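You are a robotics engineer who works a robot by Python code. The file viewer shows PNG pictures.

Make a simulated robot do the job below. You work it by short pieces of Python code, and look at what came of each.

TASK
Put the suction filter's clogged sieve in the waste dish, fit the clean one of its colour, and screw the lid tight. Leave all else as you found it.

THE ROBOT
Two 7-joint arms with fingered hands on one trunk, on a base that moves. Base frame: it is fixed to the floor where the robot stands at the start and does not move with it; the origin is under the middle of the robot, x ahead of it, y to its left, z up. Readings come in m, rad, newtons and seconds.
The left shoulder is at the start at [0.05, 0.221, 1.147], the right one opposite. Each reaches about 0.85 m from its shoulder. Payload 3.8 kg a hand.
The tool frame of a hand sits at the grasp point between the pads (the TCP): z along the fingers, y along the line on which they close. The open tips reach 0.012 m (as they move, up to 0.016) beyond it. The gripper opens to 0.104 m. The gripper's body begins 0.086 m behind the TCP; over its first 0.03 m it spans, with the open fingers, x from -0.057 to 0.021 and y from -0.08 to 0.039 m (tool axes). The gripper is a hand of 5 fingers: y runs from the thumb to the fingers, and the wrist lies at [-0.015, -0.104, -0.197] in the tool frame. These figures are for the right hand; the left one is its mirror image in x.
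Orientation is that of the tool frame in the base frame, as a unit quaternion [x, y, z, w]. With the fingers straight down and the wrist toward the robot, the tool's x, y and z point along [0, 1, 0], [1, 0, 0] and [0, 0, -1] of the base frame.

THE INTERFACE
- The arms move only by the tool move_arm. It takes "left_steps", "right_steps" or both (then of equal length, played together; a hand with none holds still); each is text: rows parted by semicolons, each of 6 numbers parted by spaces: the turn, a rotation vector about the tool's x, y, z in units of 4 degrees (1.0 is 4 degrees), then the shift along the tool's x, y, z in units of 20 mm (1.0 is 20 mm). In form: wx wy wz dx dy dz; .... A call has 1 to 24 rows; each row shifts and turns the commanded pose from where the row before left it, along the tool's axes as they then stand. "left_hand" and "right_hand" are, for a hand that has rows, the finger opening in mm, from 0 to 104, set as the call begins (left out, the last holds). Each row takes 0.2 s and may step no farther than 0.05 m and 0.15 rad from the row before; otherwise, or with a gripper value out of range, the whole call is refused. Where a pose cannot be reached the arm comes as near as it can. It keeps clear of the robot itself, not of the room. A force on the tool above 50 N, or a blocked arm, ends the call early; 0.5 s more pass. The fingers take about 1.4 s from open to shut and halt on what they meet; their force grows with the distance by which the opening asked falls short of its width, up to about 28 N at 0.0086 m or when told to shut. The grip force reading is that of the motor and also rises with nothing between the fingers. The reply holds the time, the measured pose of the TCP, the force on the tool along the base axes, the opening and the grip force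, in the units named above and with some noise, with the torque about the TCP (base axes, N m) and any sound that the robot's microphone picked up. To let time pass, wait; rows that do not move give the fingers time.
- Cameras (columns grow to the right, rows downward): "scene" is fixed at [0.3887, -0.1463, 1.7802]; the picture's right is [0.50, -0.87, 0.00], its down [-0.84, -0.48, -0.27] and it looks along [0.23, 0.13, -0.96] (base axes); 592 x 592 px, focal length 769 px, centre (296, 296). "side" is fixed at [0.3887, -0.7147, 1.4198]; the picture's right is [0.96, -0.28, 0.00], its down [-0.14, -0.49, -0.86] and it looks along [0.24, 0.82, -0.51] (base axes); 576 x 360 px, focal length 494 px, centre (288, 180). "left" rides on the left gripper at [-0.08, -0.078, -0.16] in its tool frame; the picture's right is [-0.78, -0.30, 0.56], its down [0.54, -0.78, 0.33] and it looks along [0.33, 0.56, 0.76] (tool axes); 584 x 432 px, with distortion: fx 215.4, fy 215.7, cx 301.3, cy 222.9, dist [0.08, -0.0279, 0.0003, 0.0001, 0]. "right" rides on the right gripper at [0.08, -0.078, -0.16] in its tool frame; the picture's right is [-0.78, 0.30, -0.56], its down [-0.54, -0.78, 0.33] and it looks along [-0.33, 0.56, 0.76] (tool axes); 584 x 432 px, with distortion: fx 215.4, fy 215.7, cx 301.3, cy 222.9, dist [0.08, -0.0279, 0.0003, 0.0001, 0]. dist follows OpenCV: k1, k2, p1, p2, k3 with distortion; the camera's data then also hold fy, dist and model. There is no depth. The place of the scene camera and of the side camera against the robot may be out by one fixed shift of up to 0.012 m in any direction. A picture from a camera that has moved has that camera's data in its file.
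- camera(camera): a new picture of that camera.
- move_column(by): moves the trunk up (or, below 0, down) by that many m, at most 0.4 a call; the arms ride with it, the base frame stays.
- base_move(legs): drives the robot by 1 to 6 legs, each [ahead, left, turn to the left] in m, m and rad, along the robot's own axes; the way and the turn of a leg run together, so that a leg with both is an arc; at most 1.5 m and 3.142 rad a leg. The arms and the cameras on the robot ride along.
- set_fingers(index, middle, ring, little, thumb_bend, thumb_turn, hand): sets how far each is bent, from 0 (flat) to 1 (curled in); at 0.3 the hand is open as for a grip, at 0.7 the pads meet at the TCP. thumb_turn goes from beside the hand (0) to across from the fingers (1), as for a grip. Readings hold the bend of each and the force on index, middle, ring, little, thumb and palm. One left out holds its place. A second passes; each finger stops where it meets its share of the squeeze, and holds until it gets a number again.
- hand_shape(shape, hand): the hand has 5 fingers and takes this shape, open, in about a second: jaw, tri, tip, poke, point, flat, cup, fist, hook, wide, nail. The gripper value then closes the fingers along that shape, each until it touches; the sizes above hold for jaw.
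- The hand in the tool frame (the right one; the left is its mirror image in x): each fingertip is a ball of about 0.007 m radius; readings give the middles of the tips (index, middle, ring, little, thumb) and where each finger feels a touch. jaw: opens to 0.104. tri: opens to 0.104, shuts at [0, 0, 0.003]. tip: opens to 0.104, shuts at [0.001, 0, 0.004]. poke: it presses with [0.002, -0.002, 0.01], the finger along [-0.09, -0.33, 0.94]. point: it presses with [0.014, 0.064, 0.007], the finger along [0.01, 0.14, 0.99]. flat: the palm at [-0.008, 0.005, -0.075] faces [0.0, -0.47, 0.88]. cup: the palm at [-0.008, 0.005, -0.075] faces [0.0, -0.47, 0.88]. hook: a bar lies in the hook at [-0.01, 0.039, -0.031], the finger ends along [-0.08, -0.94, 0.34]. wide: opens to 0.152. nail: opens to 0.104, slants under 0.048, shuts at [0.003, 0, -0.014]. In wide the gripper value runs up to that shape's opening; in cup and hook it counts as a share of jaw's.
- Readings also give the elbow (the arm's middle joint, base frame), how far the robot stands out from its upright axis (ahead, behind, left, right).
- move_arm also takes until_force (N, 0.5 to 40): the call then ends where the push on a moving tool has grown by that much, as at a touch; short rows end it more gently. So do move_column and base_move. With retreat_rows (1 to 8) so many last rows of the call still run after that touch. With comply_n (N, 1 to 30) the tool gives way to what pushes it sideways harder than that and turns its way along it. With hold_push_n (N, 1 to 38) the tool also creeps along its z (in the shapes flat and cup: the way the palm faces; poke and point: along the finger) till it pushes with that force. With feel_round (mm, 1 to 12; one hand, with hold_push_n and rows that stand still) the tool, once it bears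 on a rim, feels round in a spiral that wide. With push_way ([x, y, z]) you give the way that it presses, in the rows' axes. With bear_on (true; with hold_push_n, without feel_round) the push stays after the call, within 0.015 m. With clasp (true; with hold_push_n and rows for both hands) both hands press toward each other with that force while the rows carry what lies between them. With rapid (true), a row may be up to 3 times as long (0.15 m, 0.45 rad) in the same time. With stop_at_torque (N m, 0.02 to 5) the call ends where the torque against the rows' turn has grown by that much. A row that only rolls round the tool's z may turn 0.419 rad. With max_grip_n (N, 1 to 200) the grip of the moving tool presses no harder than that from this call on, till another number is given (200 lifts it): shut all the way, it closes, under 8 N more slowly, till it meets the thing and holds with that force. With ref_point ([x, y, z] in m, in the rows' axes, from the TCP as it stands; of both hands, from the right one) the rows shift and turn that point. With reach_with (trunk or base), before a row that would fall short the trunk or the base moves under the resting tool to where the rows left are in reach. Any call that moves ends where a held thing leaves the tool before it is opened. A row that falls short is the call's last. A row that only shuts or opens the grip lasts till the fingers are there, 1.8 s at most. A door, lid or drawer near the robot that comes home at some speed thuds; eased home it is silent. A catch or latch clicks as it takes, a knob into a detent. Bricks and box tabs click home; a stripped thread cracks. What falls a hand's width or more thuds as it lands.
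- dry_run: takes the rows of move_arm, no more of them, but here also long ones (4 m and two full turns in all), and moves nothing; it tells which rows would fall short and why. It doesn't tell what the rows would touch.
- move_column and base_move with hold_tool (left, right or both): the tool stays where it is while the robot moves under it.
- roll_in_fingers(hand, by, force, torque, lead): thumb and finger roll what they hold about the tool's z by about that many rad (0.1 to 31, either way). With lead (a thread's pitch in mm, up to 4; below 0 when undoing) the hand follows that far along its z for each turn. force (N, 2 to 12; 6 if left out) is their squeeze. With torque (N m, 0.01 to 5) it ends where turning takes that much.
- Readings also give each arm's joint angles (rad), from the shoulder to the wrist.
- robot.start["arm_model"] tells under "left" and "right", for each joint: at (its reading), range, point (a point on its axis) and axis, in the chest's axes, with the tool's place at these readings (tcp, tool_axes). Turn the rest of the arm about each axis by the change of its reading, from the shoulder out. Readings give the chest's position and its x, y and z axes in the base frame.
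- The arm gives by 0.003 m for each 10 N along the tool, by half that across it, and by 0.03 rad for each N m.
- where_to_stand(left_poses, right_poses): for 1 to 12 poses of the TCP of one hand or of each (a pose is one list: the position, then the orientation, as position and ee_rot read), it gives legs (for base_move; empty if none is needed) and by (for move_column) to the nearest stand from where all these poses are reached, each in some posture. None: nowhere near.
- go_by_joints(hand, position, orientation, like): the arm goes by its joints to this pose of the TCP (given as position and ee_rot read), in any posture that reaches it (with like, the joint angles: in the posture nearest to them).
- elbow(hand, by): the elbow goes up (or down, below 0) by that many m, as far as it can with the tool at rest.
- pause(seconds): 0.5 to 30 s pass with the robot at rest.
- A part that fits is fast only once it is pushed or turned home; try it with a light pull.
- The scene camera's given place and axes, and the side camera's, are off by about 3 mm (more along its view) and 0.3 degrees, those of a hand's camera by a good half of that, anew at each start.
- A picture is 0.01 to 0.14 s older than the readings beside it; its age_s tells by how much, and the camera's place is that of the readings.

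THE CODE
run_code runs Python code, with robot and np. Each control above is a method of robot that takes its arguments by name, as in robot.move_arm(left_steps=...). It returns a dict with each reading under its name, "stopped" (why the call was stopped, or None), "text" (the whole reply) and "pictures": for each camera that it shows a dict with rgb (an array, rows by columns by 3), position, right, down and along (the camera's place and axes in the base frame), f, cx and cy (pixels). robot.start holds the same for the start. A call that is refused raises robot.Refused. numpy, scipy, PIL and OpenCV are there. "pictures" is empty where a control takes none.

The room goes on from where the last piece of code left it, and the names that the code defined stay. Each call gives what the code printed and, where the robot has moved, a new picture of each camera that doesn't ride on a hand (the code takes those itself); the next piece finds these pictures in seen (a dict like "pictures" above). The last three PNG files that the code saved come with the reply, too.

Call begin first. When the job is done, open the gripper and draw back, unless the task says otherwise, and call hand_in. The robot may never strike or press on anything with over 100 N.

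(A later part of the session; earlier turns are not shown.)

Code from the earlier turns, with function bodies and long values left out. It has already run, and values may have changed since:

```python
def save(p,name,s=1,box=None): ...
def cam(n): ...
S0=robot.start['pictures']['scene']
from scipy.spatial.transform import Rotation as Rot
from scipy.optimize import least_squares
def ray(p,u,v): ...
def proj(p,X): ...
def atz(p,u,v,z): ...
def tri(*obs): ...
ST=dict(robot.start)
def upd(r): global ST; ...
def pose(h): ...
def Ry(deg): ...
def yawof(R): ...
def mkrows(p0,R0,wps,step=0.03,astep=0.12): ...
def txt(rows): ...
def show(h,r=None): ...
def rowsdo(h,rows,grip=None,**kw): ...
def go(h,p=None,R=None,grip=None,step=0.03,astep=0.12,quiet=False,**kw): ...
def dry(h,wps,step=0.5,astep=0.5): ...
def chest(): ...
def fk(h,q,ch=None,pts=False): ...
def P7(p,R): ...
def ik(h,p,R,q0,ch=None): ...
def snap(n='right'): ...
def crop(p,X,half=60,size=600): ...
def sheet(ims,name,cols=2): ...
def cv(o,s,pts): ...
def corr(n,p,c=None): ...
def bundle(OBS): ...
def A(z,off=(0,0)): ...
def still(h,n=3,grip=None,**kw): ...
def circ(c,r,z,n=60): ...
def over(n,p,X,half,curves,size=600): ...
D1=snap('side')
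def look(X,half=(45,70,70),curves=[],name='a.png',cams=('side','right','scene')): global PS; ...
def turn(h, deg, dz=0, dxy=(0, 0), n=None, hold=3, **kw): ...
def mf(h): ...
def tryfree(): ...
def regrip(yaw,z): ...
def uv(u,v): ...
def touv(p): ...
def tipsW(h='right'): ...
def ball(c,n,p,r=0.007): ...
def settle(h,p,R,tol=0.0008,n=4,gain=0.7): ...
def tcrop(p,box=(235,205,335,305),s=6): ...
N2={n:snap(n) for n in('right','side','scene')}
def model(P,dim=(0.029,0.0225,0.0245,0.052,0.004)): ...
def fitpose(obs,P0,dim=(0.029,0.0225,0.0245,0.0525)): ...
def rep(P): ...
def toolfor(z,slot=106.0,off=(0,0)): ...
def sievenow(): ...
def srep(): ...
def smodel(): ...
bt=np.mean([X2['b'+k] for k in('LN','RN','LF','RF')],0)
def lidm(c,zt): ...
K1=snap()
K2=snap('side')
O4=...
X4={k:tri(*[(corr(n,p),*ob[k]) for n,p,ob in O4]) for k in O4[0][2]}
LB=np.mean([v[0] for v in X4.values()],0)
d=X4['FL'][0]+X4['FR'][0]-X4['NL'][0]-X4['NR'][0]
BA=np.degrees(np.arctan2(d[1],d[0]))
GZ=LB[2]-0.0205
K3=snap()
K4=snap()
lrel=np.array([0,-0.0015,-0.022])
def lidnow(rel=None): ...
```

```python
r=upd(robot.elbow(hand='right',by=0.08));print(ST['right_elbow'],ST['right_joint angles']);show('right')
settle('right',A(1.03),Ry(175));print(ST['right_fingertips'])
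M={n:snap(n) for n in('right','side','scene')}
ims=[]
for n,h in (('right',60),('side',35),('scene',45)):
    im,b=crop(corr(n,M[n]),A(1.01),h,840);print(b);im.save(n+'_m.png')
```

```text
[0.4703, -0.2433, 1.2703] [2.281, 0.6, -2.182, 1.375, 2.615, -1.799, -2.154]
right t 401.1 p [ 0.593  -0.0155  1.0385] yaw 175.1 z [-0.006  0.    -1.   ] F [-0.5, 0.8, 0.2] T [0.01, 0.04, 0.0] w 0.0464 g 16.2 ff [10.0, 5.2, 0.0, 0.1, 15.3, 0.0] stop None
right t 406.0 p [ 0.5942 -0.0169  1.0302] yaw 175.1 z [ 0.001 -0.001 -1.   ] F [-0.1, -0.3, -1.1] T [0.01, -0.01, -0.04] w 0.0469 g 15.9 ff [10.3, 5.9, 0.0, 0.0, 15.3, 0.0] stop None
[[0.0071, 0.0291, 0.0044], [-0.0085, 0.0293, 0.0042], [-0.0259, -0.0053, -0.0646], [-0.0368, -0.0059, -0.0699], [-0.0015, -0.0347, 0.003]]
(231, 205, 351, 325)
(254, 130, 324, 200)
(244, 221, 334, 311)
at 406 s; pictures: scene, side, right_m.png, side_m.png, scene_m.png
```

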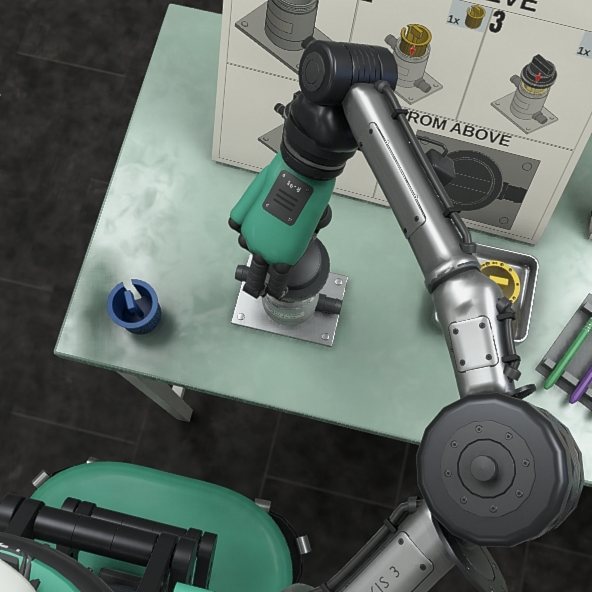

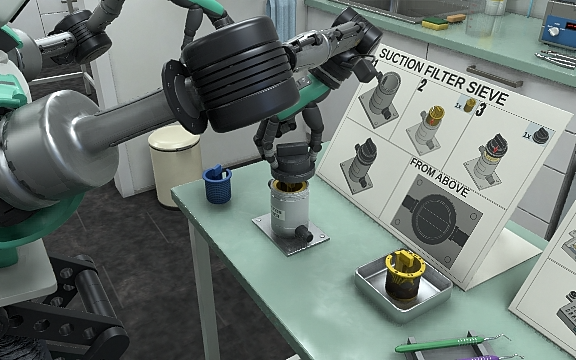

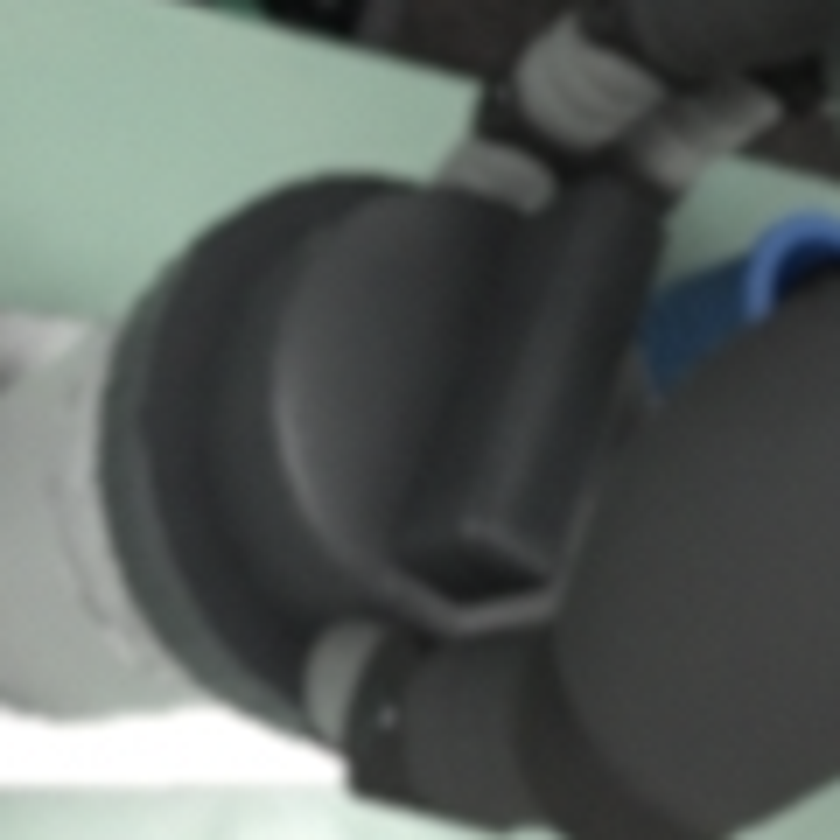

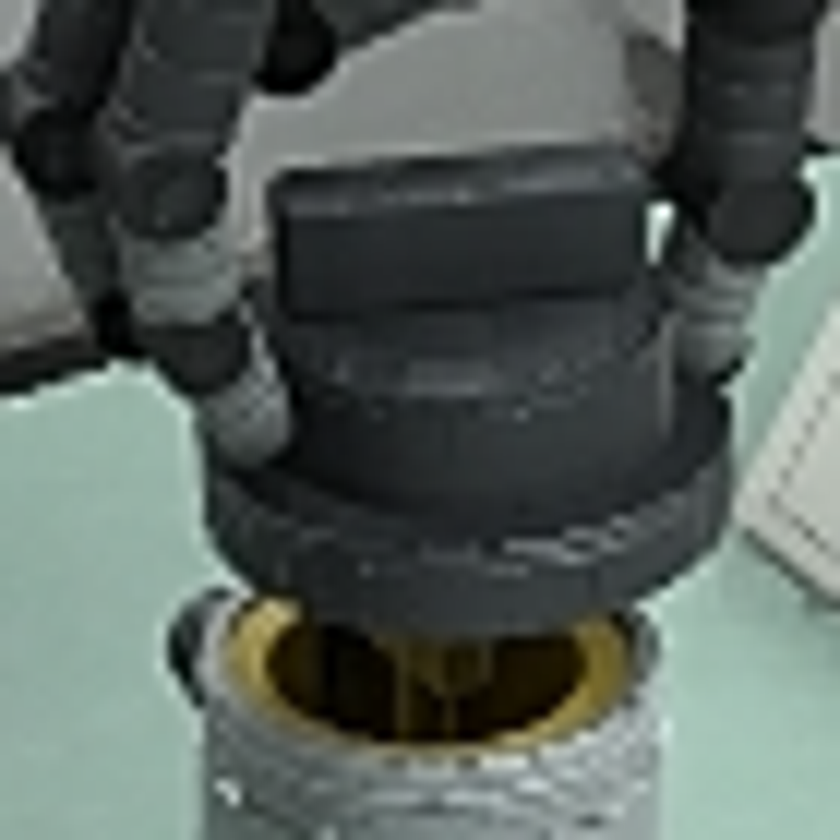

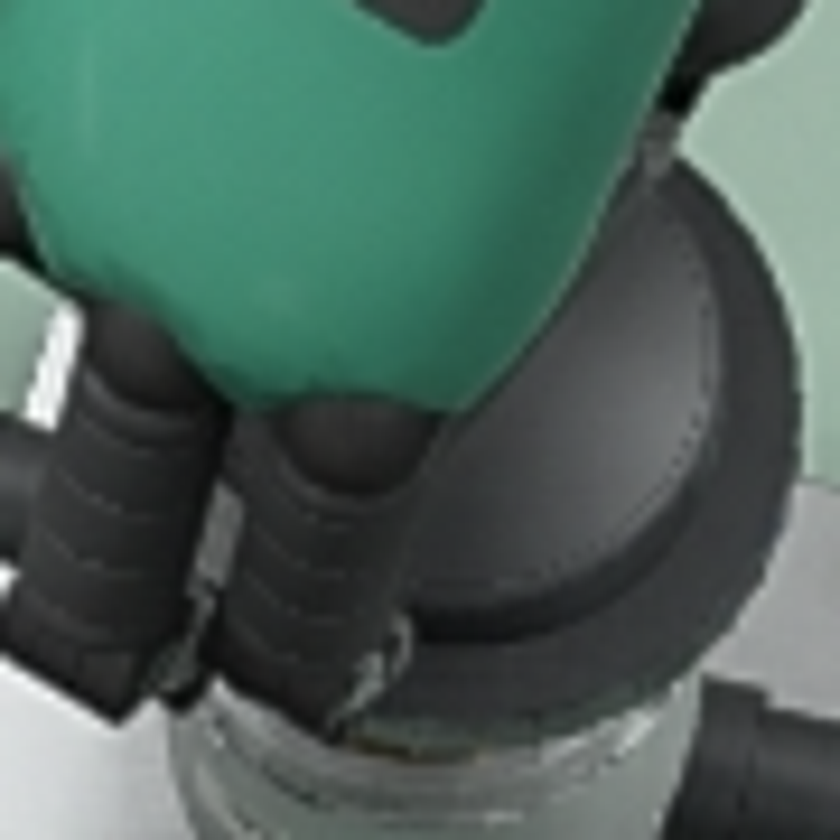

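```python
def lidfit(obs,P0,dim,free=False):
    t=np.linspace(0,2*np.pi,720)
    def f(x):
        P=x[:6];D=x[6:] if free else dim
        Rm=Rot.from_rotvec([P[3],P[4],0])*Rot.from_euler('z',P[5]);r=[]
        for n,p,o,s,cur,pts in obs:
            q=corr(n,p)
            for k,l in cur.items():
                rr,z=dict(d=(D[0],-D[1]),s=(D[2],-D[3]),b=(D[2],-D[4]))[k]
                U=proj(q,P[:3]+Rm.apply(np.c_[rr*np.cos(t),rr*np.sin(t),np.full(len(t),z)]))
                for y in l:
                    y=np.array(o)+np.array(y)/s;j=np.argmin(np.linalg.norm(U-y,axis=1));tg=U[(j+1)%719]-U[j-1 if j else 718];tg/=np.linalg.norm(tg)
                    r.append(tg[0]*(y-U[j])[1]-tg[1]*(y-U[j])[0])
            for Xl,y in pts: r+=list(proj(q,P[:3]+Rm.apply(Xl))[0]-np.array(o)-np.array(y)/s)
        if free: r+=list((P[:3]-P0[:3])/1e-4)+list((P[3:]-P0[3:])/1e-3)
        return np.array(r)
    x0=np.r_[P0,dim] if free else P0
    s=least_squares(f,x0,x_scale=([.001]*3+[.02]*3+[.001]*5)[:len(x0)],loss='soft_l1',f_scale=0.5)
    print('rms',np.sqrt(np.mean(s.fun**2)),'sd',np.sqrt(np.diag(np.linalg.inv(s.jac.T@s.jac)))*0.4);return s.x
dim=np.array([.0285,.020,.037,.0385,.0525])
ob0=[('side',D1,(245,145),10,dict(d=[(280,283),(618,285),(450,367)],s=[(230,400),(668,402),(450,497)],b=[(450,563),(280,515),(620,510)]),[]),
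('scene',S0,(220,225),7,dict(d=[(303,330),(672,330),(480,505)],s=[(250,360),(728,350),(490,125)],b=[(490,610)]),[])]
x=lidfit(ob0,np.r_[bt,0,0,np.radians(106)],dim,True);print(x);dim=x[6:]
a,b=.0247,.0053
ob=[('side',M['side'],(254,130),12,dict(s=[(203,430),(732,425),(465,552)],b=[(465,638),(250,585),(340,622),(600,618),(690,575)],d=[(465,403),(668,310)]),[([a,b,0],(287,213)),([-a,b,0],(645,180)),([a,-b,0],(272,177)),([-a,-b,0],(625,143))]),
('right',M['right'],(231,205),7,dict(b=[(97,460),(115,565),(160,645),(230,708),(110,365),(150,290)],s=[(340,172),(260,197),(143,440),(165,560)],d=[(277,410),(300,500),(360,565),(290,310),(340,228),(460,632)]),[([-a,b,0],(468,527)),([-a,-b,0],(545,575))]),
('scene',M['scene'],(244,221),840/90,dict(s=[(802,400),(770,265),(700,175),(785,520)],b=[(500,748),(620,712),(720,630)],d=[(720,350),(690,470),(600,565),(470,607)]),[])]
PL=lidfit(ob,np.array([.597,-.02,1.052,0,0,np.radians(169)]),dim)
RL=Rot.from_rotvec([PL[3],PL[4],0])*Rot.from_euler('z',PL[5])
print('top',PL[:3],'tilt',np.degrees(PL[3:]),'bottom',PL[:3]+RL.apply([0,0,-dim[4]]))
def lidcur(p,R):
    t=np.linspace(0,2*np.pi,60)
    return [p+R.apply(np.c_[r*np.cos(t),r*np.sin(t),np.full(60,-z)]) for r,z in ((dim[0],dim[1]),(dim[2],dim[3]),(dim[2],dim[4]))]
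sheet([over(n,M[n],A(1.01),h,lidcur(PL[:3],RL)) for n,h in (('right',60),('side',35),('scene',45))],'a.png',3)
```

```text
rms 0.2848538637797887 sd [0.     0.     0.     0.0004 0.0004 0.0004 0.0003 0.0008 0.0003 0.0008 0.0007]
[ 0.5936 -0.0169  1.0161  0.     -0.      1.85    0.0284  0.0215  0.0376  0.0404  0.0526]
rms 0.6320446568536673 sd [0.0002 0.0003 0.0004 0.0089 0.0063 0.0148]
top [ 0.5961 -0.0195  1.0513] tilt [ -0.0576  -2.6382 168.8832] bottom [ 0.5985 -0.0196  0.9987]
at 406 s; pictures: a.png
```

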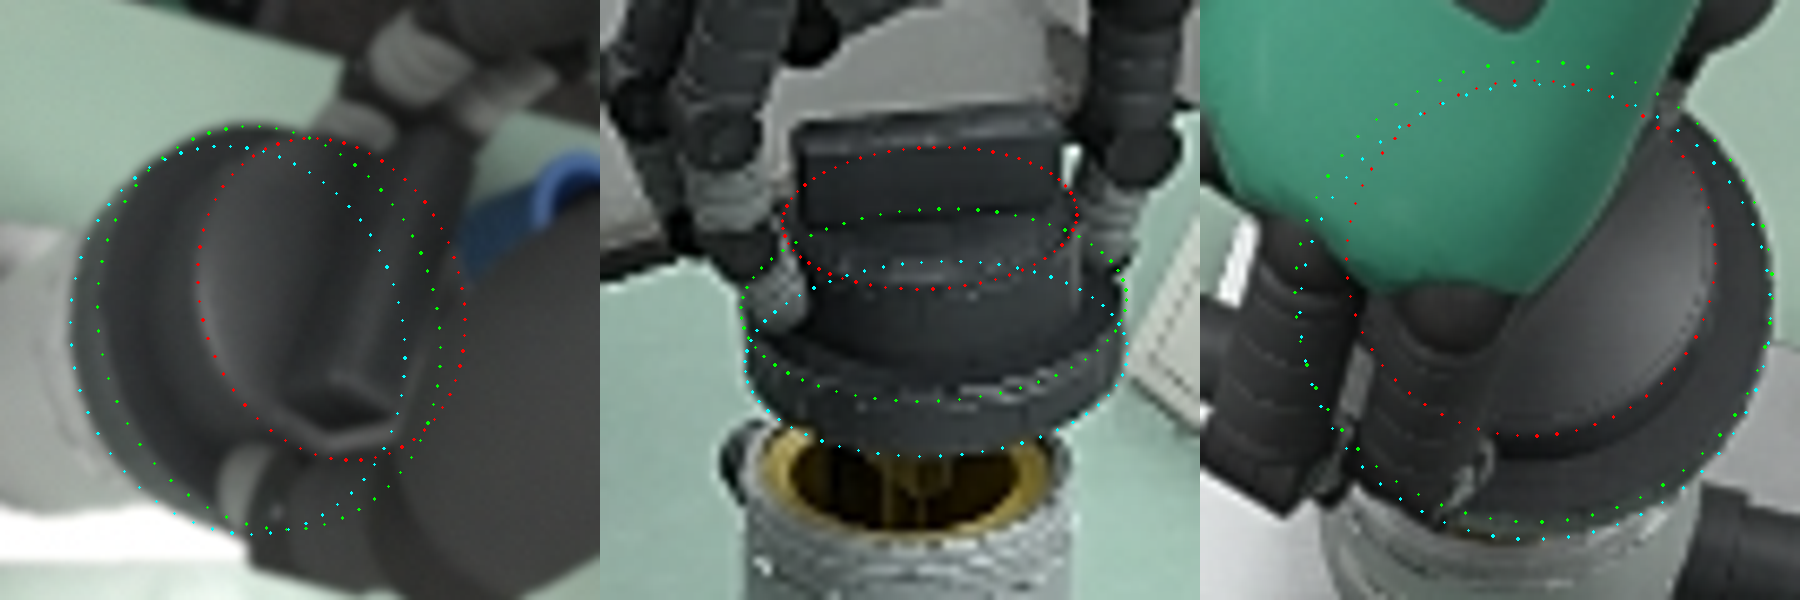

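```python
pt,Rt=M['right']['tcp']
LrelR=RL.inv()*Rt;Lrelp=RL.inv().apply(pt-PL[:3])
LC=np.array([0.5936,-0.0167])
def ltool(z,ang,off=(0,0)):
    R=Rot.from_euler('z',ang,degrees=True);return np.r_[LC+off,z]+R.apply(Lrelp),R*LrelR
def lnow():
    p,R=pose('right');Rs=R*LrelR.inv();return p-Rs.apply(Lrelp),Rs
def lrep():
    ps,Rs=lnow();m=Rs.as_matrix();print('  top',ps,'bottom',ps+Rs.apply([0,0,-dim[4]]),'ang %.1f'%np.degrees(np.arctan2(m[1,0],m[0,0])),'F',mf('right'))
go('right',*ltool(1.045,166),step=0.004)
go('right',*ltool(1.032,166),step=0.004,until_force=3)
settle('right',*ltool(1.032,166));lrep();print(ST['right_fingertips'])
look(A(1.0),half=(35,60,45),curves=lidcur(*lnow()))
```

```text
right t 406.9 p [ 0.5903 -0.0139  1.024 ] yaw 172.3 z [-0.048  0.003 -0.999] F [0.3, 0.2, -1.5] T [-0.02, 0.03, 0.01] w 0.0469 g 15.9 ff [10.2, 5.9, 0.1, 0.0, 15.3, 0.0] stop None
right t 408.1 p [ 0.5925 -0.0129  1.0102] yaw 172.3 z [-0.047  0.002 -0.999] F [-0.2, -0.2, -0.3] T [-0.02, -0.04, 0.0] w 0.0461 g 16.1 ff [10.2, 6.0, 0.1, 0.0, 15.7, 0.1] stop None
right t 412.4 p [ 0.5919 -0.0127  1.0126] yaw 172.0 z [-0.043  0.    -0.999] F [-0.5, 0.6, -0.4] T [-0.02, -0.04, 0.03] w 0.0457 g 16.0 ff [10.1, 5.8, 0.1, 0.1, 15.3, 0.0] stop None
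  top [ 0.5946 -0.0155  1.0336] bottom [ 0.5947 -0.0156  0.981 ] ang 165.9 F [ 0.09 -0.31 -0.35]
[[0.0071, 0.0291, 0.0044], [-0.0085, 0.0293, 0.0042], [-0.0259, -0.0053, -0.0646], [-0.0368, -0.0059, -0.0699], [-0.0015, -0.0347, 0.003]]
at 412 s; pictures: scene, side, a.png
```

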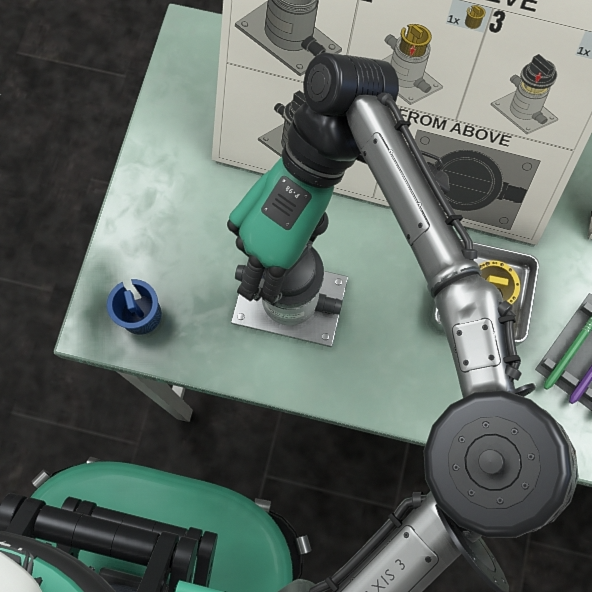

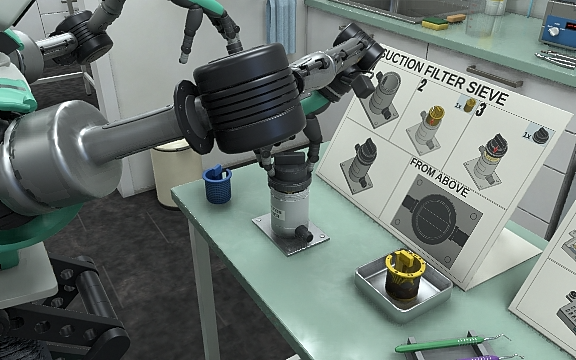

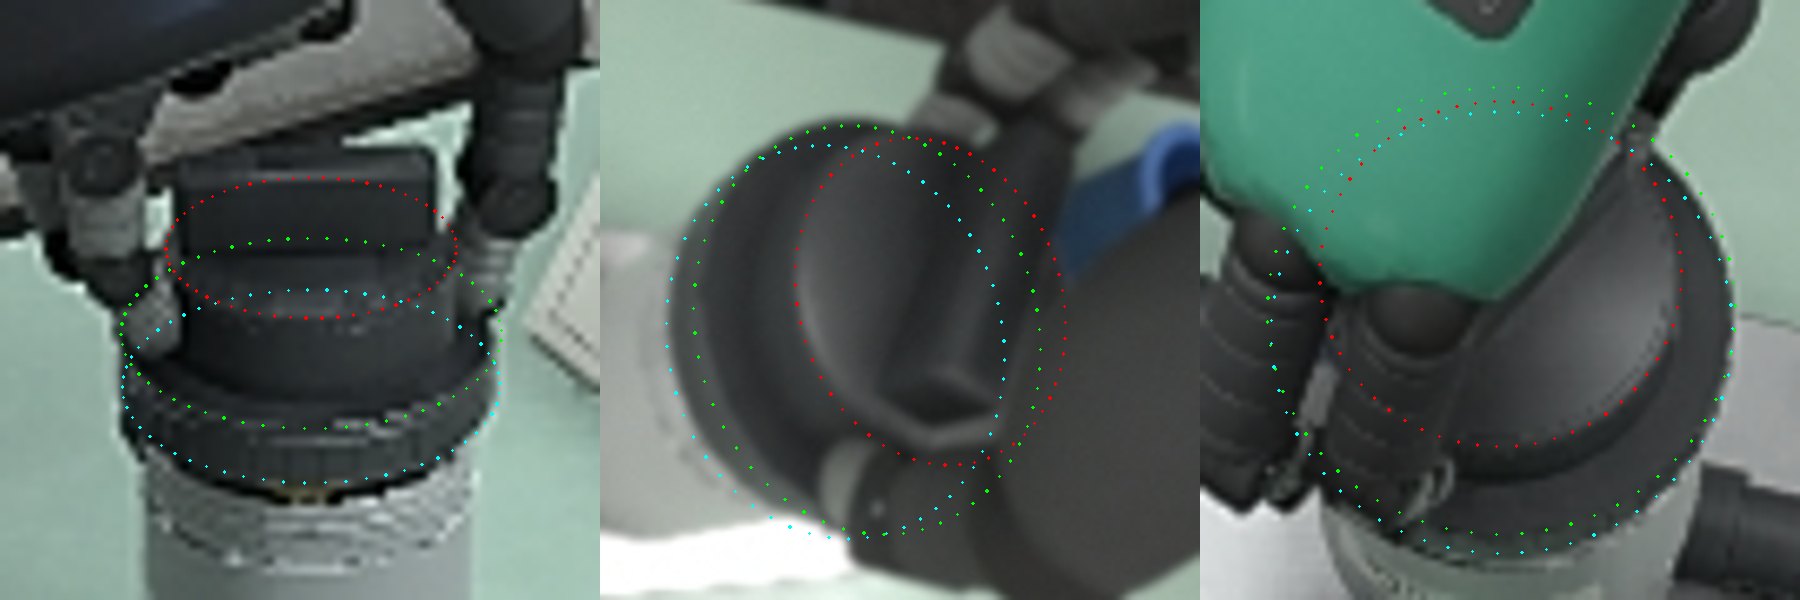

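```python
turn('right',0,-0.013,(0.0,-0.0006),n=10,hold=0,until_force=4)
still('right',3);show('right');lrep();print(ST['right_fingertips'])
look(A(1.0),half=(35,60,45),curves=lidcur(np.r_[LC,1.0251],Rot.identity()))
```

```text
right t 414.8 p [ 0.5915 -0.0146  1.0043] yaw 172.0 z [-0.041  0.001 -0.999] F [-0.3, 0.0, 0.9] T [0.03, -0.02, -0.03] w 0.0464 g 15.8 ff [10.4, 6.0, 0.0, 0.0, 15.9, 0.0] stop stopped in row 9 (right hand): the force on the tool changed by as much as was asked; the commanded pose now lies on the row's line, as far along as the tool got
right t 415.4 p [ 0.5915 -0.0146  1.0043] yaw 172.0 z [-0.041  0.001 -0.999] F [-0.6, 0.3, 1.6] T [-0.01, 0.0, 0.03] w 0.0464 g 16.0 ff [10.5, 6.0, 0.0, 0.0, 16.0, 0.0] stop None
  top [ 0.5941 -0.0174  1.0253] bottom [ 0.5943 -0.0174  0.9727] ang 165.9 F [-0.32 -0.54  1.33]
[[0.0071, 0.0291, 0.0044], [-0.0085, 0.0293, 0.0042], [-0.0259, -0.0053, -0.0646], [-0.0368, -0.0059, -0.0699], [-0.0015, -0.0347, 0.003]]
at 415 s; pictures: scene, side, a.png
```

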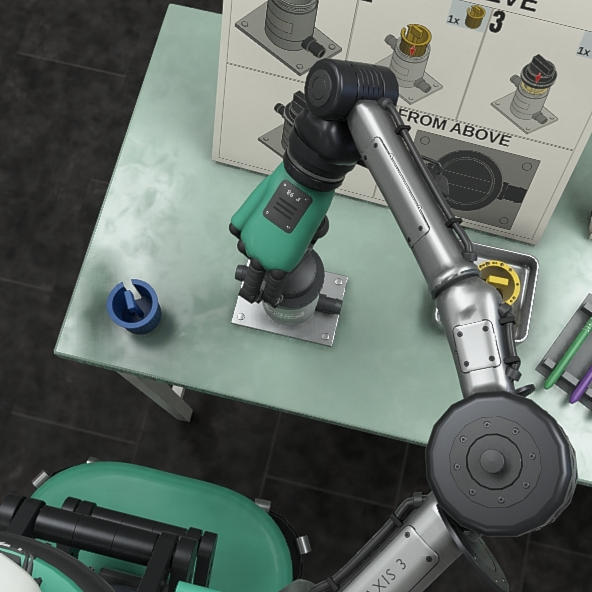

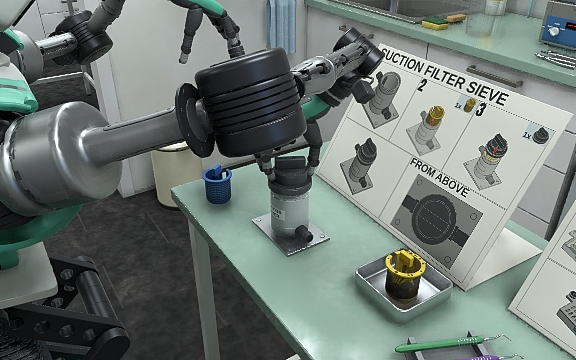

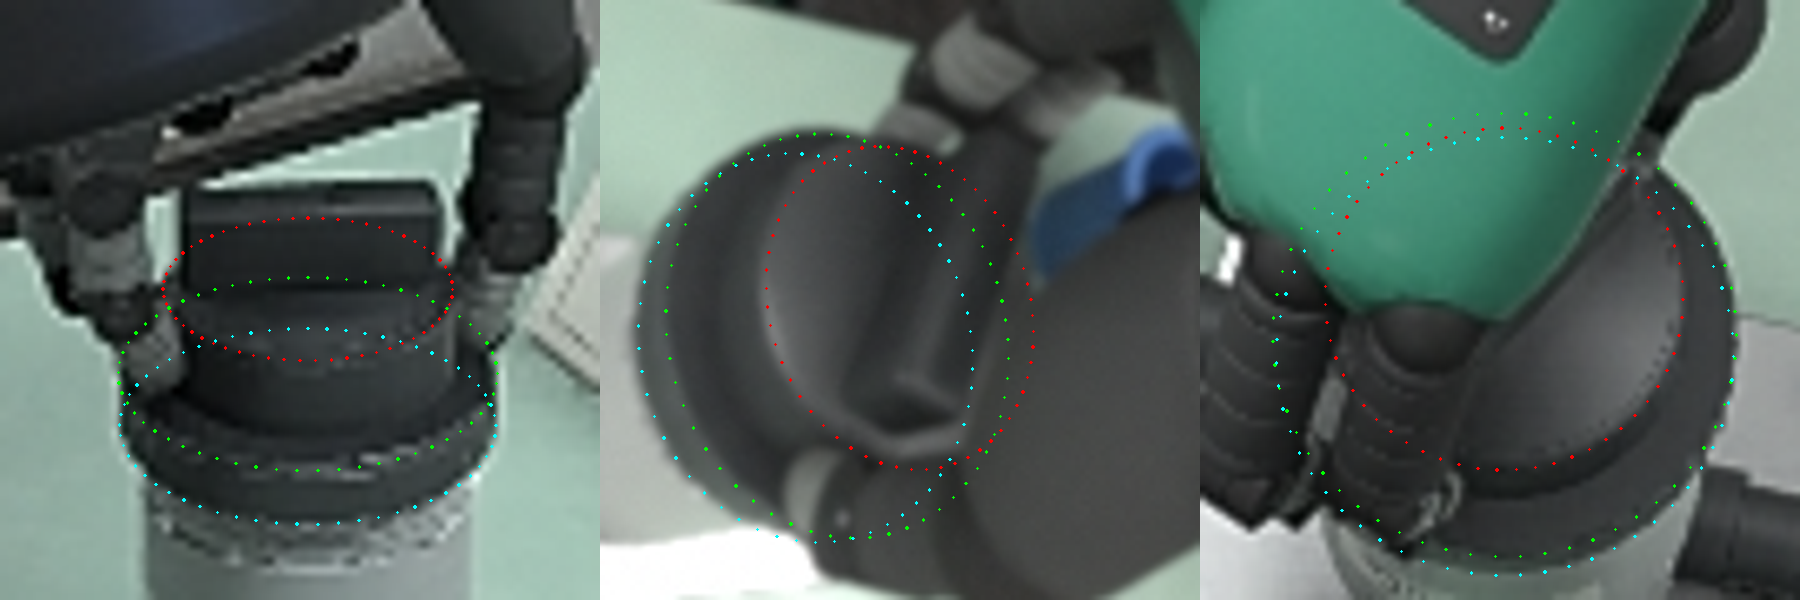

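```python
def setpivot(c=None):
    global PIV,PAX
    p,R=pose('right');c=LC if c is None else c
    PIV=R.inv().apply(np.r_[c,p[2]]-p);PAX=R.inv().apply([0,0,1.]);print('pivot',PIV,PAX)
def lturn(deg,dz=0,dxy=(0,0),per=5,hold=3,**kw):
    n=max(1,int(np.ceil(abs(deg)/per)));w=PAX*np.radians(deg)/n;Rw=Rot.from_rotvec(w);R0=pose('right')[1];rows=[]
    for i in range(n):
        Ri=R0*Rot.from_rotvec(w*i)
        d=PIV-Rw.apply(PIV)+Ri.inv().apply(np.r_[dxy,dz]/n)
        rows.append(np.r_[np.degrees(w)/4,d/0.02])
    r=rowsdo('right',rows+[np.zeros(6)]*hold,**kw);show('right');return r
def lscrew(deg,fz=5,g=0.00005,**kw):
    F=mf('right')
    return lturn(deg,np.clip((F[2]-fz)*0.00025,-.0012,.0012)+0.003*deg/360,np.clip(F[:2]*g,-.0005,.0005),**kw)
setpivot()
lturn(0,-0.001)
for i in range(9):
    lscrew(-10 if i<3 else -15,stop_at_torque=0.25)
    if ST['stopped'] or abs(ST['right_wrist_torque'][2])>0.25:break
print(ST['right_elbow'])
look(A(1.0),half=(35,60,45),curves=lidcur(np.r_[LC,1.0245],Rot.identity()))
```

```text
pivot [ 0.0018 -0.0024 -0.0001] [ 0.0043  0.0408 -0.9992]
right t 416.3 p [ 0.5915 -0.0146  1.0042] yaw 172.0 z [-0.041  0.001 -0.999] F [-0.1, -0.4, 3.0] T [0.01, -0.03, 0.04] w 0.0464 g 16.4 ff [10.6, 6.0, 0.0, 0.0, 16.1, 0.0] stop None
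right t 417.4 p [ 0.5917 -0.0141  1.0041] yaw 162.1 z [-0.04   0.008 -0.999] F [1.1, -1.5, 2.8] T [0.01, -0.13, 0.07] w 0.0461 g 16.0 ff [9.8, 4.7, 0.1, 0.1, 16.8, 0.0] stop None
right t 418.5 p [ 0.5923 -0.0138  1.0037] yaw 152.3 z [-0.036  0.018 -0.999] F [0.8, 0.3, 3.7] T [-0.01, -0.03, 0.04] w 0.0461 g 16.2 ff [10.4, 5.4, 0.0, 0.1, 16.7, 0.0] stop None
right t 419.6 p [ 0.5927 -0.0133  1.0034] yaw 142.2 z [-0.033  0.022 -0.999] F [1.1, 0.1, 5.9] T [-0.04, -0.11, -0.03] w 0.0462 g 15.7 ff [10.3, 5.7, 0.1, 0.0, 17.3, 0.1] stop None
right t 420.9 p [ 0.5936 -0.0129  1.0031] yaw 127.1 z [-0.027  0.031 -0.999] F [0.1, -3.0, 5.3] T [-0.11, -0.09, 0.06] w 0.0462 g 16.1 ff [10.0, 6.1, 0.0, 0.0, 17.2, 0.0] stop None
right t 422.2 p [ 0.5946 -0.0125  1.0026] yaw 112.3 z [-0.022  0.04  -0.999] F [0.5, 0.8, 3.8] T [-0.22, -0.04, 0.02] w 0.0465 g 16.2 ff [11.0, 5.4, 0.0, 0.0, 16.6, 0.0] stop None
right t 423.7 p [ 0.5948 -0.0131  1.0021] yaw 97.0 z [-0.014  0.039 -0.999] F [0.1, -0.5, 4.0] T [-0.09, 0.01, 0.06] w 0.0465 g 16.3 ff [10.5, 5.6, 0.1, 0.1, 17.0, 0.0] stop None
right t 425.2 p [ 0.5953 -0.0135  1.002 ] yaw 82.0 z [-0.003  0.044 -0.999] F [-0.5, -1.0, 5.7] T [-0.25, 0.01, 0.0] w 0.0466 g 15.8 ff [10.0, 5.5, 0.0, 0.0, 17.8, 0.1] stop None
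right t 426.5 p [ 0.5976 -0.0138  1.0031] yaw 66.8 z [ 0.007  0.044 -0.999] F [-0.9, 0.7, 5.4] T [-0.13, 0.03, 0.03] w 0.0459 g 16.2 ff [10.2, 5.6, 0.0, 0.0, 16.4, 0.1] stop None
right t 427.8 p [ 0.5973 -0.0145  1.0024] yaw 52.2 z [ 0.017  0.037 -0.999] F [-1.3, 0.5, 2.9] T [-0.06, 0.02, 0.08] w 0.0466 g 16.2 ff [9.9, 5.3, 0.1, 0.1, 16.6, 0.0] stop None
[0.3824, -0.4023, 1.2003]
at 428 s; pictures: scene, side, a.png
```

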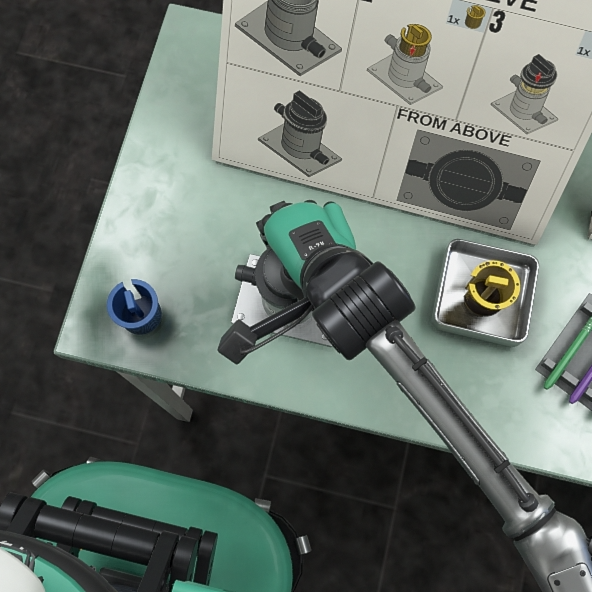

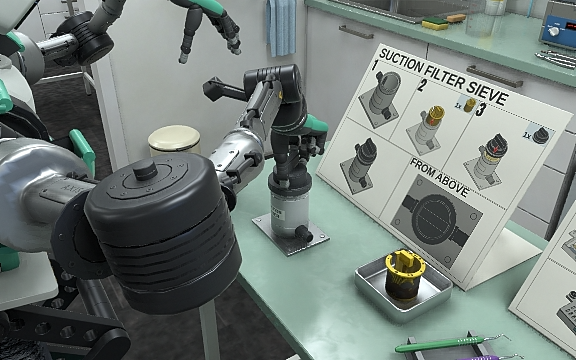

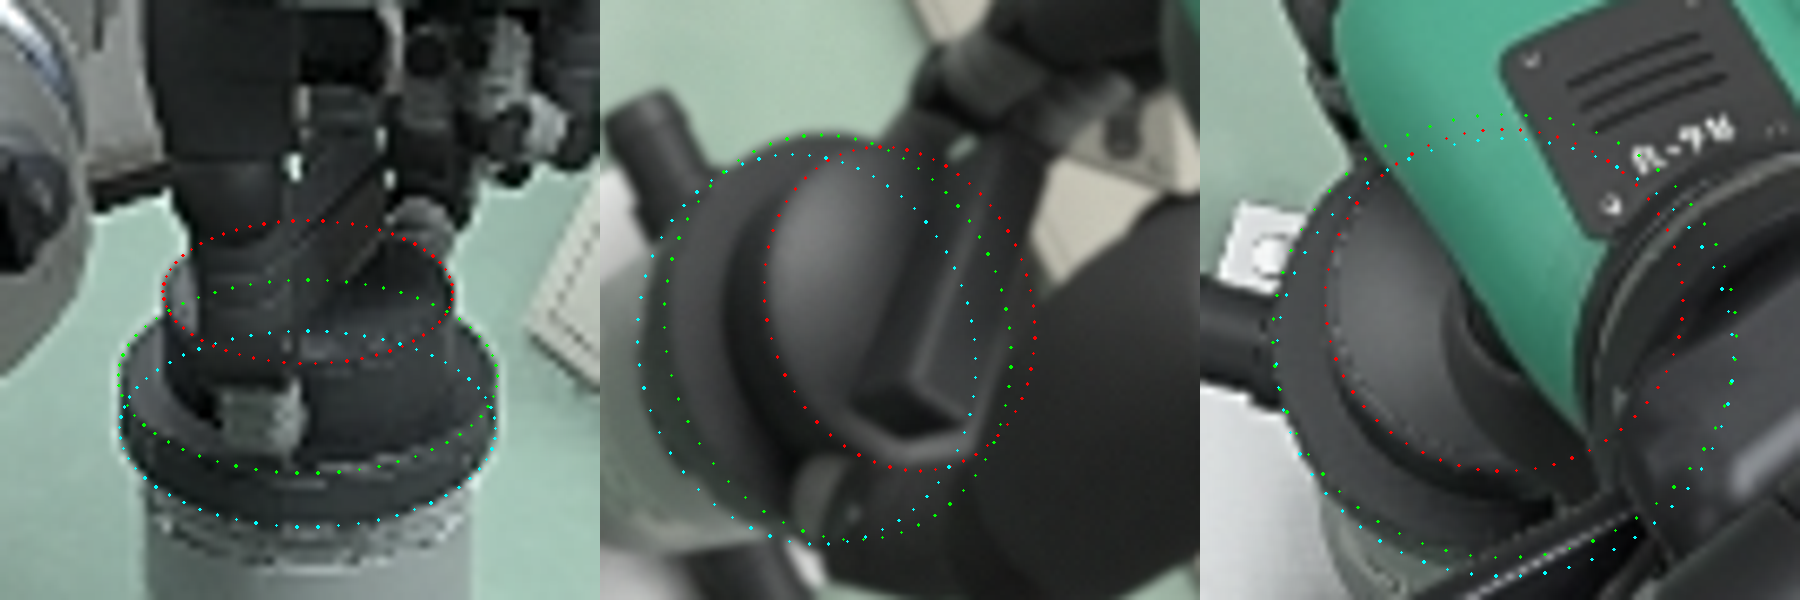

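```python
for i in range(6):
    lscrew(-15,stop_at_torque=0.25)
    if ST['stopped'] or abs(ST['right_wrist_torque'][2])>0.25:break
print(ST['right_elbow'],ST['right_joint angles'])
for i in range(4):
    lturn(0,0.0012,hold=4);print(mf('right'))
    if mf('right')[2]<-3:break
look(A(1.0),half=(35,60,45),curves=lidcur(np.r_[LC,1.0235],Rot.identity()))
```

```text
right t 429.1 p [ 0.5964 -0.0149  1.0019] yaw 37.0 z [ 0.025  0.032 -0.999] F [2.1, 1.4, 5.5] T [-0.09, 0.11, 0.05] w 0.0467 g 15.8 ff [10.9, 6.0, 0.0, 0.0, 16.0, 0.1] stop None
right t 430.4 p [ 0.5962 -0.0154  1.0017] yaw 22.0 z [ 0.028  0.024 -0.999] F [1.0, 0.0, 4.9] T [-0.03, 0.04, 0.03] w 0.0463 g 16.1 ff [10.5, 6.7, 0.0, 0.1, 16.4, 0.1] stop None
right t 431.7 p [ 0.5973 -0.0157  1.002 ] yaw 7.0 z [ 0.037  0.012 -0.999] F [0.5, 0.0, 5.8] T [-0.02, 0.07, 0.04] w 0.0463 g 15.8 ff [10.4, 6.4, 0.0, 0.0, 16.1, 0.0] stop None
right t 433.0 p [ 0.5962 -0.0177  1.0007] yaw -8.0 z [ 0.036  0.007 -0.999] F [-1.5, -1.7, 6.8] T [-0.03, 0.14, 0.01] w 0.0463 g 15.6 ff [9.8, 7.2, 0.0, 0.0, 17.2, 0.0] stop None
right t 434.3 p [ 0.5953 -0.0184  1.0016] yaw -22.9 z [ 0.035 -0.003 -0.999] F [-0.8, -1.1, 6.0] T [-0.01, 0.07, 0.02] w 0.0464 g 15.7 ff [10.2, 7.3, 0.0, 0.1, 17.1, 0.0] stop None
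right t 435.6 p [ 0.5939 -0.0196  1.0016] yaw -37.9 z [ 0.03  -0.016 -0.999] F [-2.2, -0.1, 4.9] T [0.0, 0.04, 0.08] w 0.0464 g 15.8 ff [10.0, 6.7, 0.0, 0.0, 17.3, 0.0] stop None
[0.4537, -0.2807, 1.2714] [2.334, 0.731, -2.063, 2.133, 1.389, -1.709, 2.224]
right t 436.7 p [ 0.5938 -0.0197  1.0017] yaw -37.9 z [ 0.03  -0.016 -0.999] F [-1.4, -0.7, 1.0] T [0.0, -0.01, 0.04] w 0.0464 g 15.8 ff [10.3, 6.2, 0.0, 0.0, 16.7, 0.1] stop None
[-1.04 -0.86  2.21]
right t 437.8 p [ 0.5939 -0.0197  1.0018] yaw -37.9 z [ 0.028 -0.017 -0.999] F [-1.8, -1.1, 0.4] T [0.0, 0.05, 0.1] w 0.0464 g 15.5 ff [9.8, 6.2, 0.0, 0.1, 16.7, 0.0] stop None
[-2.6  -0.99 -0.85]
right t 439.1 p [ 0.5939 -0.0197  1.0021] yaw -37.9 z [ 0.03  -0.016 -0.999] F [-2.0, 0.5, -4.3] T [-0.01, -0.01, 0.05] w 0.0462 g 16.6 ff [9.6, 5.2, 0.1, 0.1, 16.0, 0.0] stop None
[-1.95 -0.45 -3.86]
at 439 s; pictures: scene, side, a.png
```

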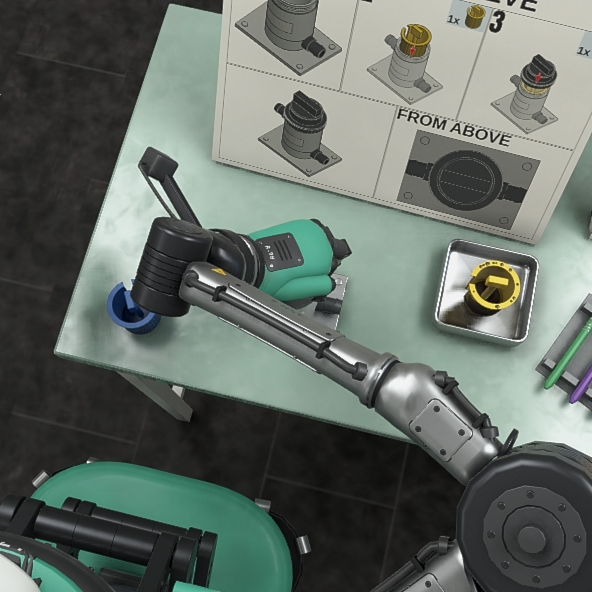

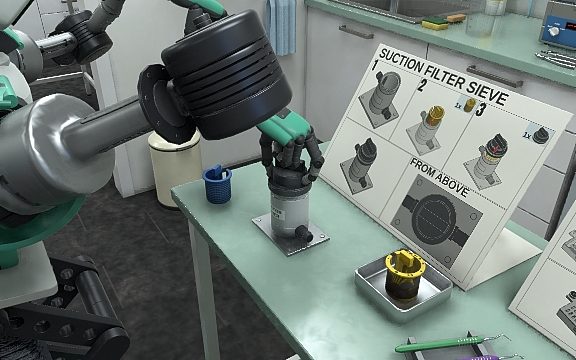

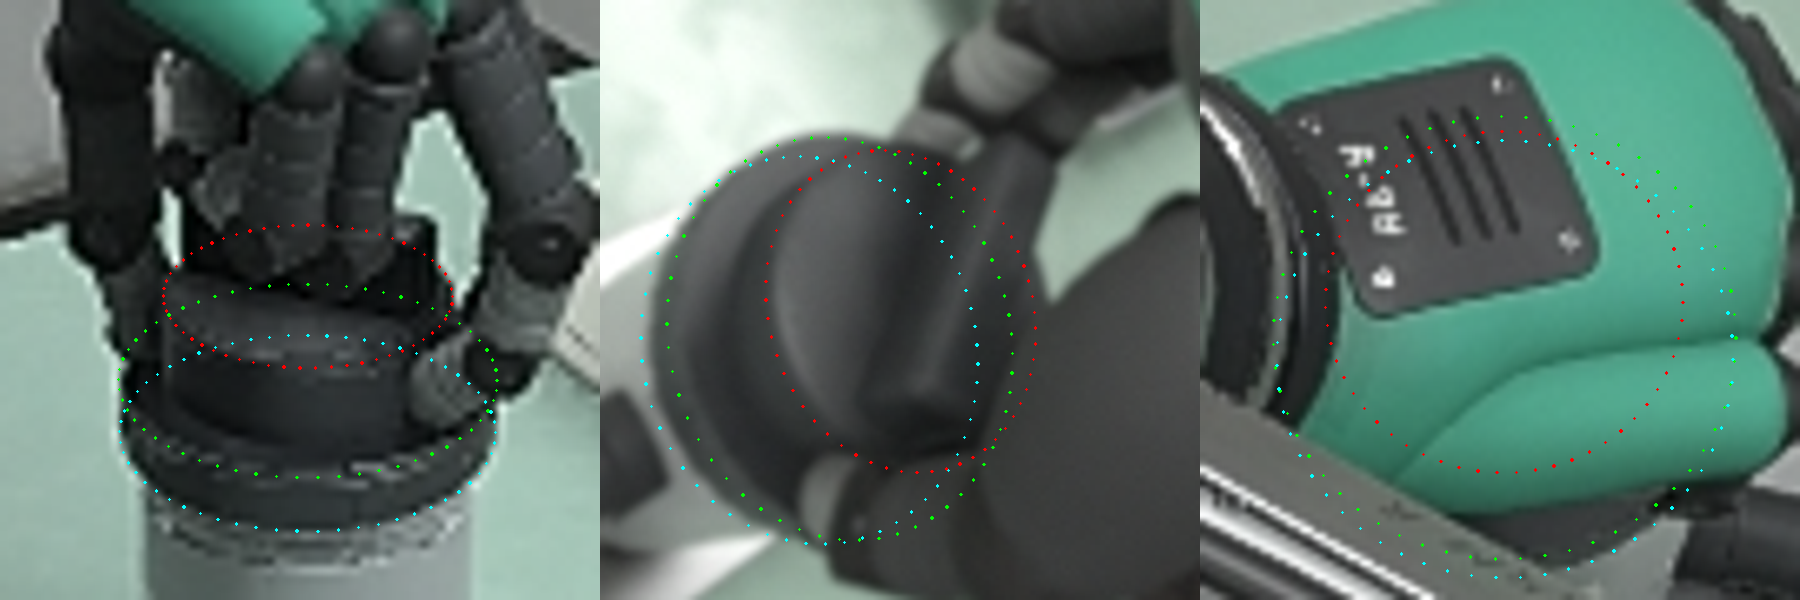

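```python
AX=np.array([0.5935,-0.0163])
def regrip2(yaw,z,g=20):
    still('right',4,76)
    p,R=pose('right')
    go('right',np.r_[p[:2],1.045],R,step=0.015,quiet=True)
    y0=yawof(pose('right')[1])
    go('right',A(1.045),Ry((y0+yaw)/2),quiet=True);go('right',A(1.045),Ry(yaw),quiet=True)
    go('right',A(1.03),Ry(yaw),quiet=True);settle('right',A(1.025),Ry(yaw),tol=0.001,n=2)
    turn('right',0,z-pose('right')[0][2],n=5,hold=0,until_force=4)
    if ST['stopped']: return False
    settle('right',A(z),Ry(yaw),tol=0.001,n=2)
    still('right',5,0,max_grip_n=g);still('right',3);show('right');setpivot(AX);return True
lturn(0,-0.001)
TOT=210
def stroke(n=12,deg=15,lim=0.2):
    global TOT
    for i in range(n):
        y0=yawof(pose('right')[1])
        lscrew(-deg,fz=2.5,stop_at_torque=lim)
        TOT+=((y0-yawof(pose('right')[1])+180)%360-180)
        if ST['stopped'] or abs(ST['right_wrist_torque'][2])>lim:print('TOT',TOT);return False
    print('TOT',TOT,ST['right_elbow'],ST['right_joint angles']);return True
assert regrip2(146,1.0025)
ok=stroke()
look(A(1.0),half=(35,60,45),curves=lidcur(np.r_[LC,1.0251-TOT/360*.003],Rot.identity()))
```

```text
right t 440.0 p [ 0.5941 -0.0194  1.0021] yaw -38.1 z [ 0.03  -0.016 -0.999] F [-1.2, -0.3, -2.6] T [0.01, 0.01, 0.0] w 0.0465 g 15.8 ff [9.6, 5.1, 0.0, 0.0, 16.0, 0.1] stop None
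right t 452.5 p [ 0.5937 -0.0172  1.0261] yaw 145.9 z [ 0.  0. -1.] F [1.2, 0.7, 0.6] T [-0.01, 0.0, -0.02] w 0.0759 g 0.0 ff [0.1, 0.1, 0.0, 0.0, 0.0, 0.0] stop None
right t 453.9 p [ 0.5934 -0.0148  1.0009] yaw 145.9 z [ 0.  0. -1.] F [0.1, -0.1, -0.7] T [0.01, -0.03, 0.01] w 0.0759 g 0.2 ff [0.0, 0.1, 0.0, 0.0, 0.0, 0.0] stop None
right t 455.8 p [ 0.5932 -0.0178  1.0028] yaw 145.9 z [ 0.  0. -1.] F [-0.9, 0.0, 0.5] T [-0.03, -0.02, -0.01] w 0.0759 g 0.1 ff [0.1, 0.1, 0.0, 0.0, 0.0, 0.0] stop None
right t 458.9 p [ 0.5934 -0.0176  1.0029] yaw 145.8 z [ 0.  0. -1.] F [1.1, 0.2, 0.5] T [0.0, 0.0, -0.07] w 0.0468 g 20.4 ff [10.5, 7.2, 0.0, 0.0, 18.5, 0.0] stop None
pivot [-0.0011  0.0006  0.    ] [ 0.  0. -1.]
right t 460.2 p [ 0.5934 -0.0174  1.0027] yaw 131.2 z [ 0.002  0.001 -1.   ] F [0.7, 0.5, 0.4] T [0.0, -0.04, 0.01] w 0.0468 g 20.0 ff [12.5, 7.6, 0.0, 0.1, 18.9, 0.1] stop None
right t 461.5 p [ 0.5924 -0.0164  1.0013] yaw 116.2 z [ 0.002  0.    -1.   ] F [0.8, 0.3, 4.1] T [0.05, 0.05, 0.04] w 0.0471 g 19.9 ff [12.7, 8.1, 0.1, 0.0, 19.2, 0.0] stop None
right t 463.0 p [ 0.5919 -0.0166  1.0013] yaw 101.0 z [-0.     0.002 -1.   ] F [1.9, 0.6, 1.0] T [0.04, -0.02, 0.01] w 0.0466 g 19.8 ff [11.4, 8.5, 0.0, 0.0, 18.9, 0.1] stop None
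right t 464.3 p [ 0.592  -0.0164  1.0011] yaw 86.1 z [ 0.002  0.006 -1.   ] F [-0.7, -0.3, 0.3] T [0.02, 0.02, 0.04] w 0.0465 g 19.8 ff [11.5, 8.0, 0.0, 0.0, 19.6, 0.0] stop None
right t 465.6 p [ 0.594  -0.0156  1.0018] yaw 70.9 z [ 0.003  0.006 -1.   ] F [1.6, -2.1, 1.0] T [0.0, 0.06, 0.01] w 0.0465 g 20.1 ff [10.4, 8.2, 0.0, 0.0, 19.9, 0.1] stop None
right t 466.9 p [ 0.5941 -0.0153  1.0016] yaw 56.2 z [ 0.008  0.006 -1.   ] F [-0.1, -2.0, 3.6] T [-0.03, 0.04, 0.02] w 0.0465 g 20.0 ff [10.6, 8.1, 0.1, 0.0, 20.6, 0.0] stop None
right t 468.2 p [ 0.5942 -0.0152  1.0015] yaw 41.3 z [ 0.005  0.006 -1.   ] F [0.9, -0.4, 0.5] T [-0.02, 0.02, 0.07] w 0.0465 g 20.1 ff [11.1, 8.3, 0.1, 0.1, 19.4, 0.1] stop None
right t 469.6 p [ 0.5945 -0.0151  1.0013] yaw 26.1 z [ 0.007  0.003 -1.   ] F [0.4, -1.9, 1.9] T [0.01, 0.08, 0.03] w 0.0462 g 20.4 ff [11.1, 8.7, 0.1, 0.1, 20.5, 0.0] stop None
right t 470.9 p [ 0.5931 -0.0157  1.0024] yaw 11.4 z [ 0.005  0.006 -1.   ] F [-1.0, -2.2, 3.4] T [0.02, 0.09, 0.05] w 0.0471 g 20.1 ff [11.9, 8.4, 0.0, 0.0, 20.1, 0.1] stop None
right t 472.2 p [ 0.5932 -0.0155  1.0024] yaw -3.5 z [ 0.003  0.006 -1.   ] F [-0.2, -0.8, 0.6] T [-0.02, 0.02, 0.01] w 0.0472 g 20.3 ff [11.7, 8.5, 0.0, 0.0, 19.7, 0.0] stop None
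right t 473.5 p [ 0.5934 -0.0152  1.0022] yaw -18.8 z [ 0.007  0.005 -1.   ] F [-0.5, 0.5, 2.5] T [-0.02, -0.05, 0.03] w 0.0467 g 20.0 ff [12.5, 9.0, 0.0, 0.1, 20.1, 0.0] stop None
right t 475.0 p [ 0.5936 -0.0152  1.002 ] yaw -33.8 z [ 0.005  0.003 -1.   ] F [0.1, -1.7, 3.6] T [0.02, -0.02, 0.05] w 0.0467 g 20.1 ff [12.3, 8.9, 0.0, 0.0, 20.4, 0.1] stop None
TOT 389.58932357232516 [0.456, -0.2904, 1.2559] [2.297, 0.777, -2.0, 2.147, 1.361, -1.705, 2.143]
at 475 s; pictures: scene, side, a.png
```

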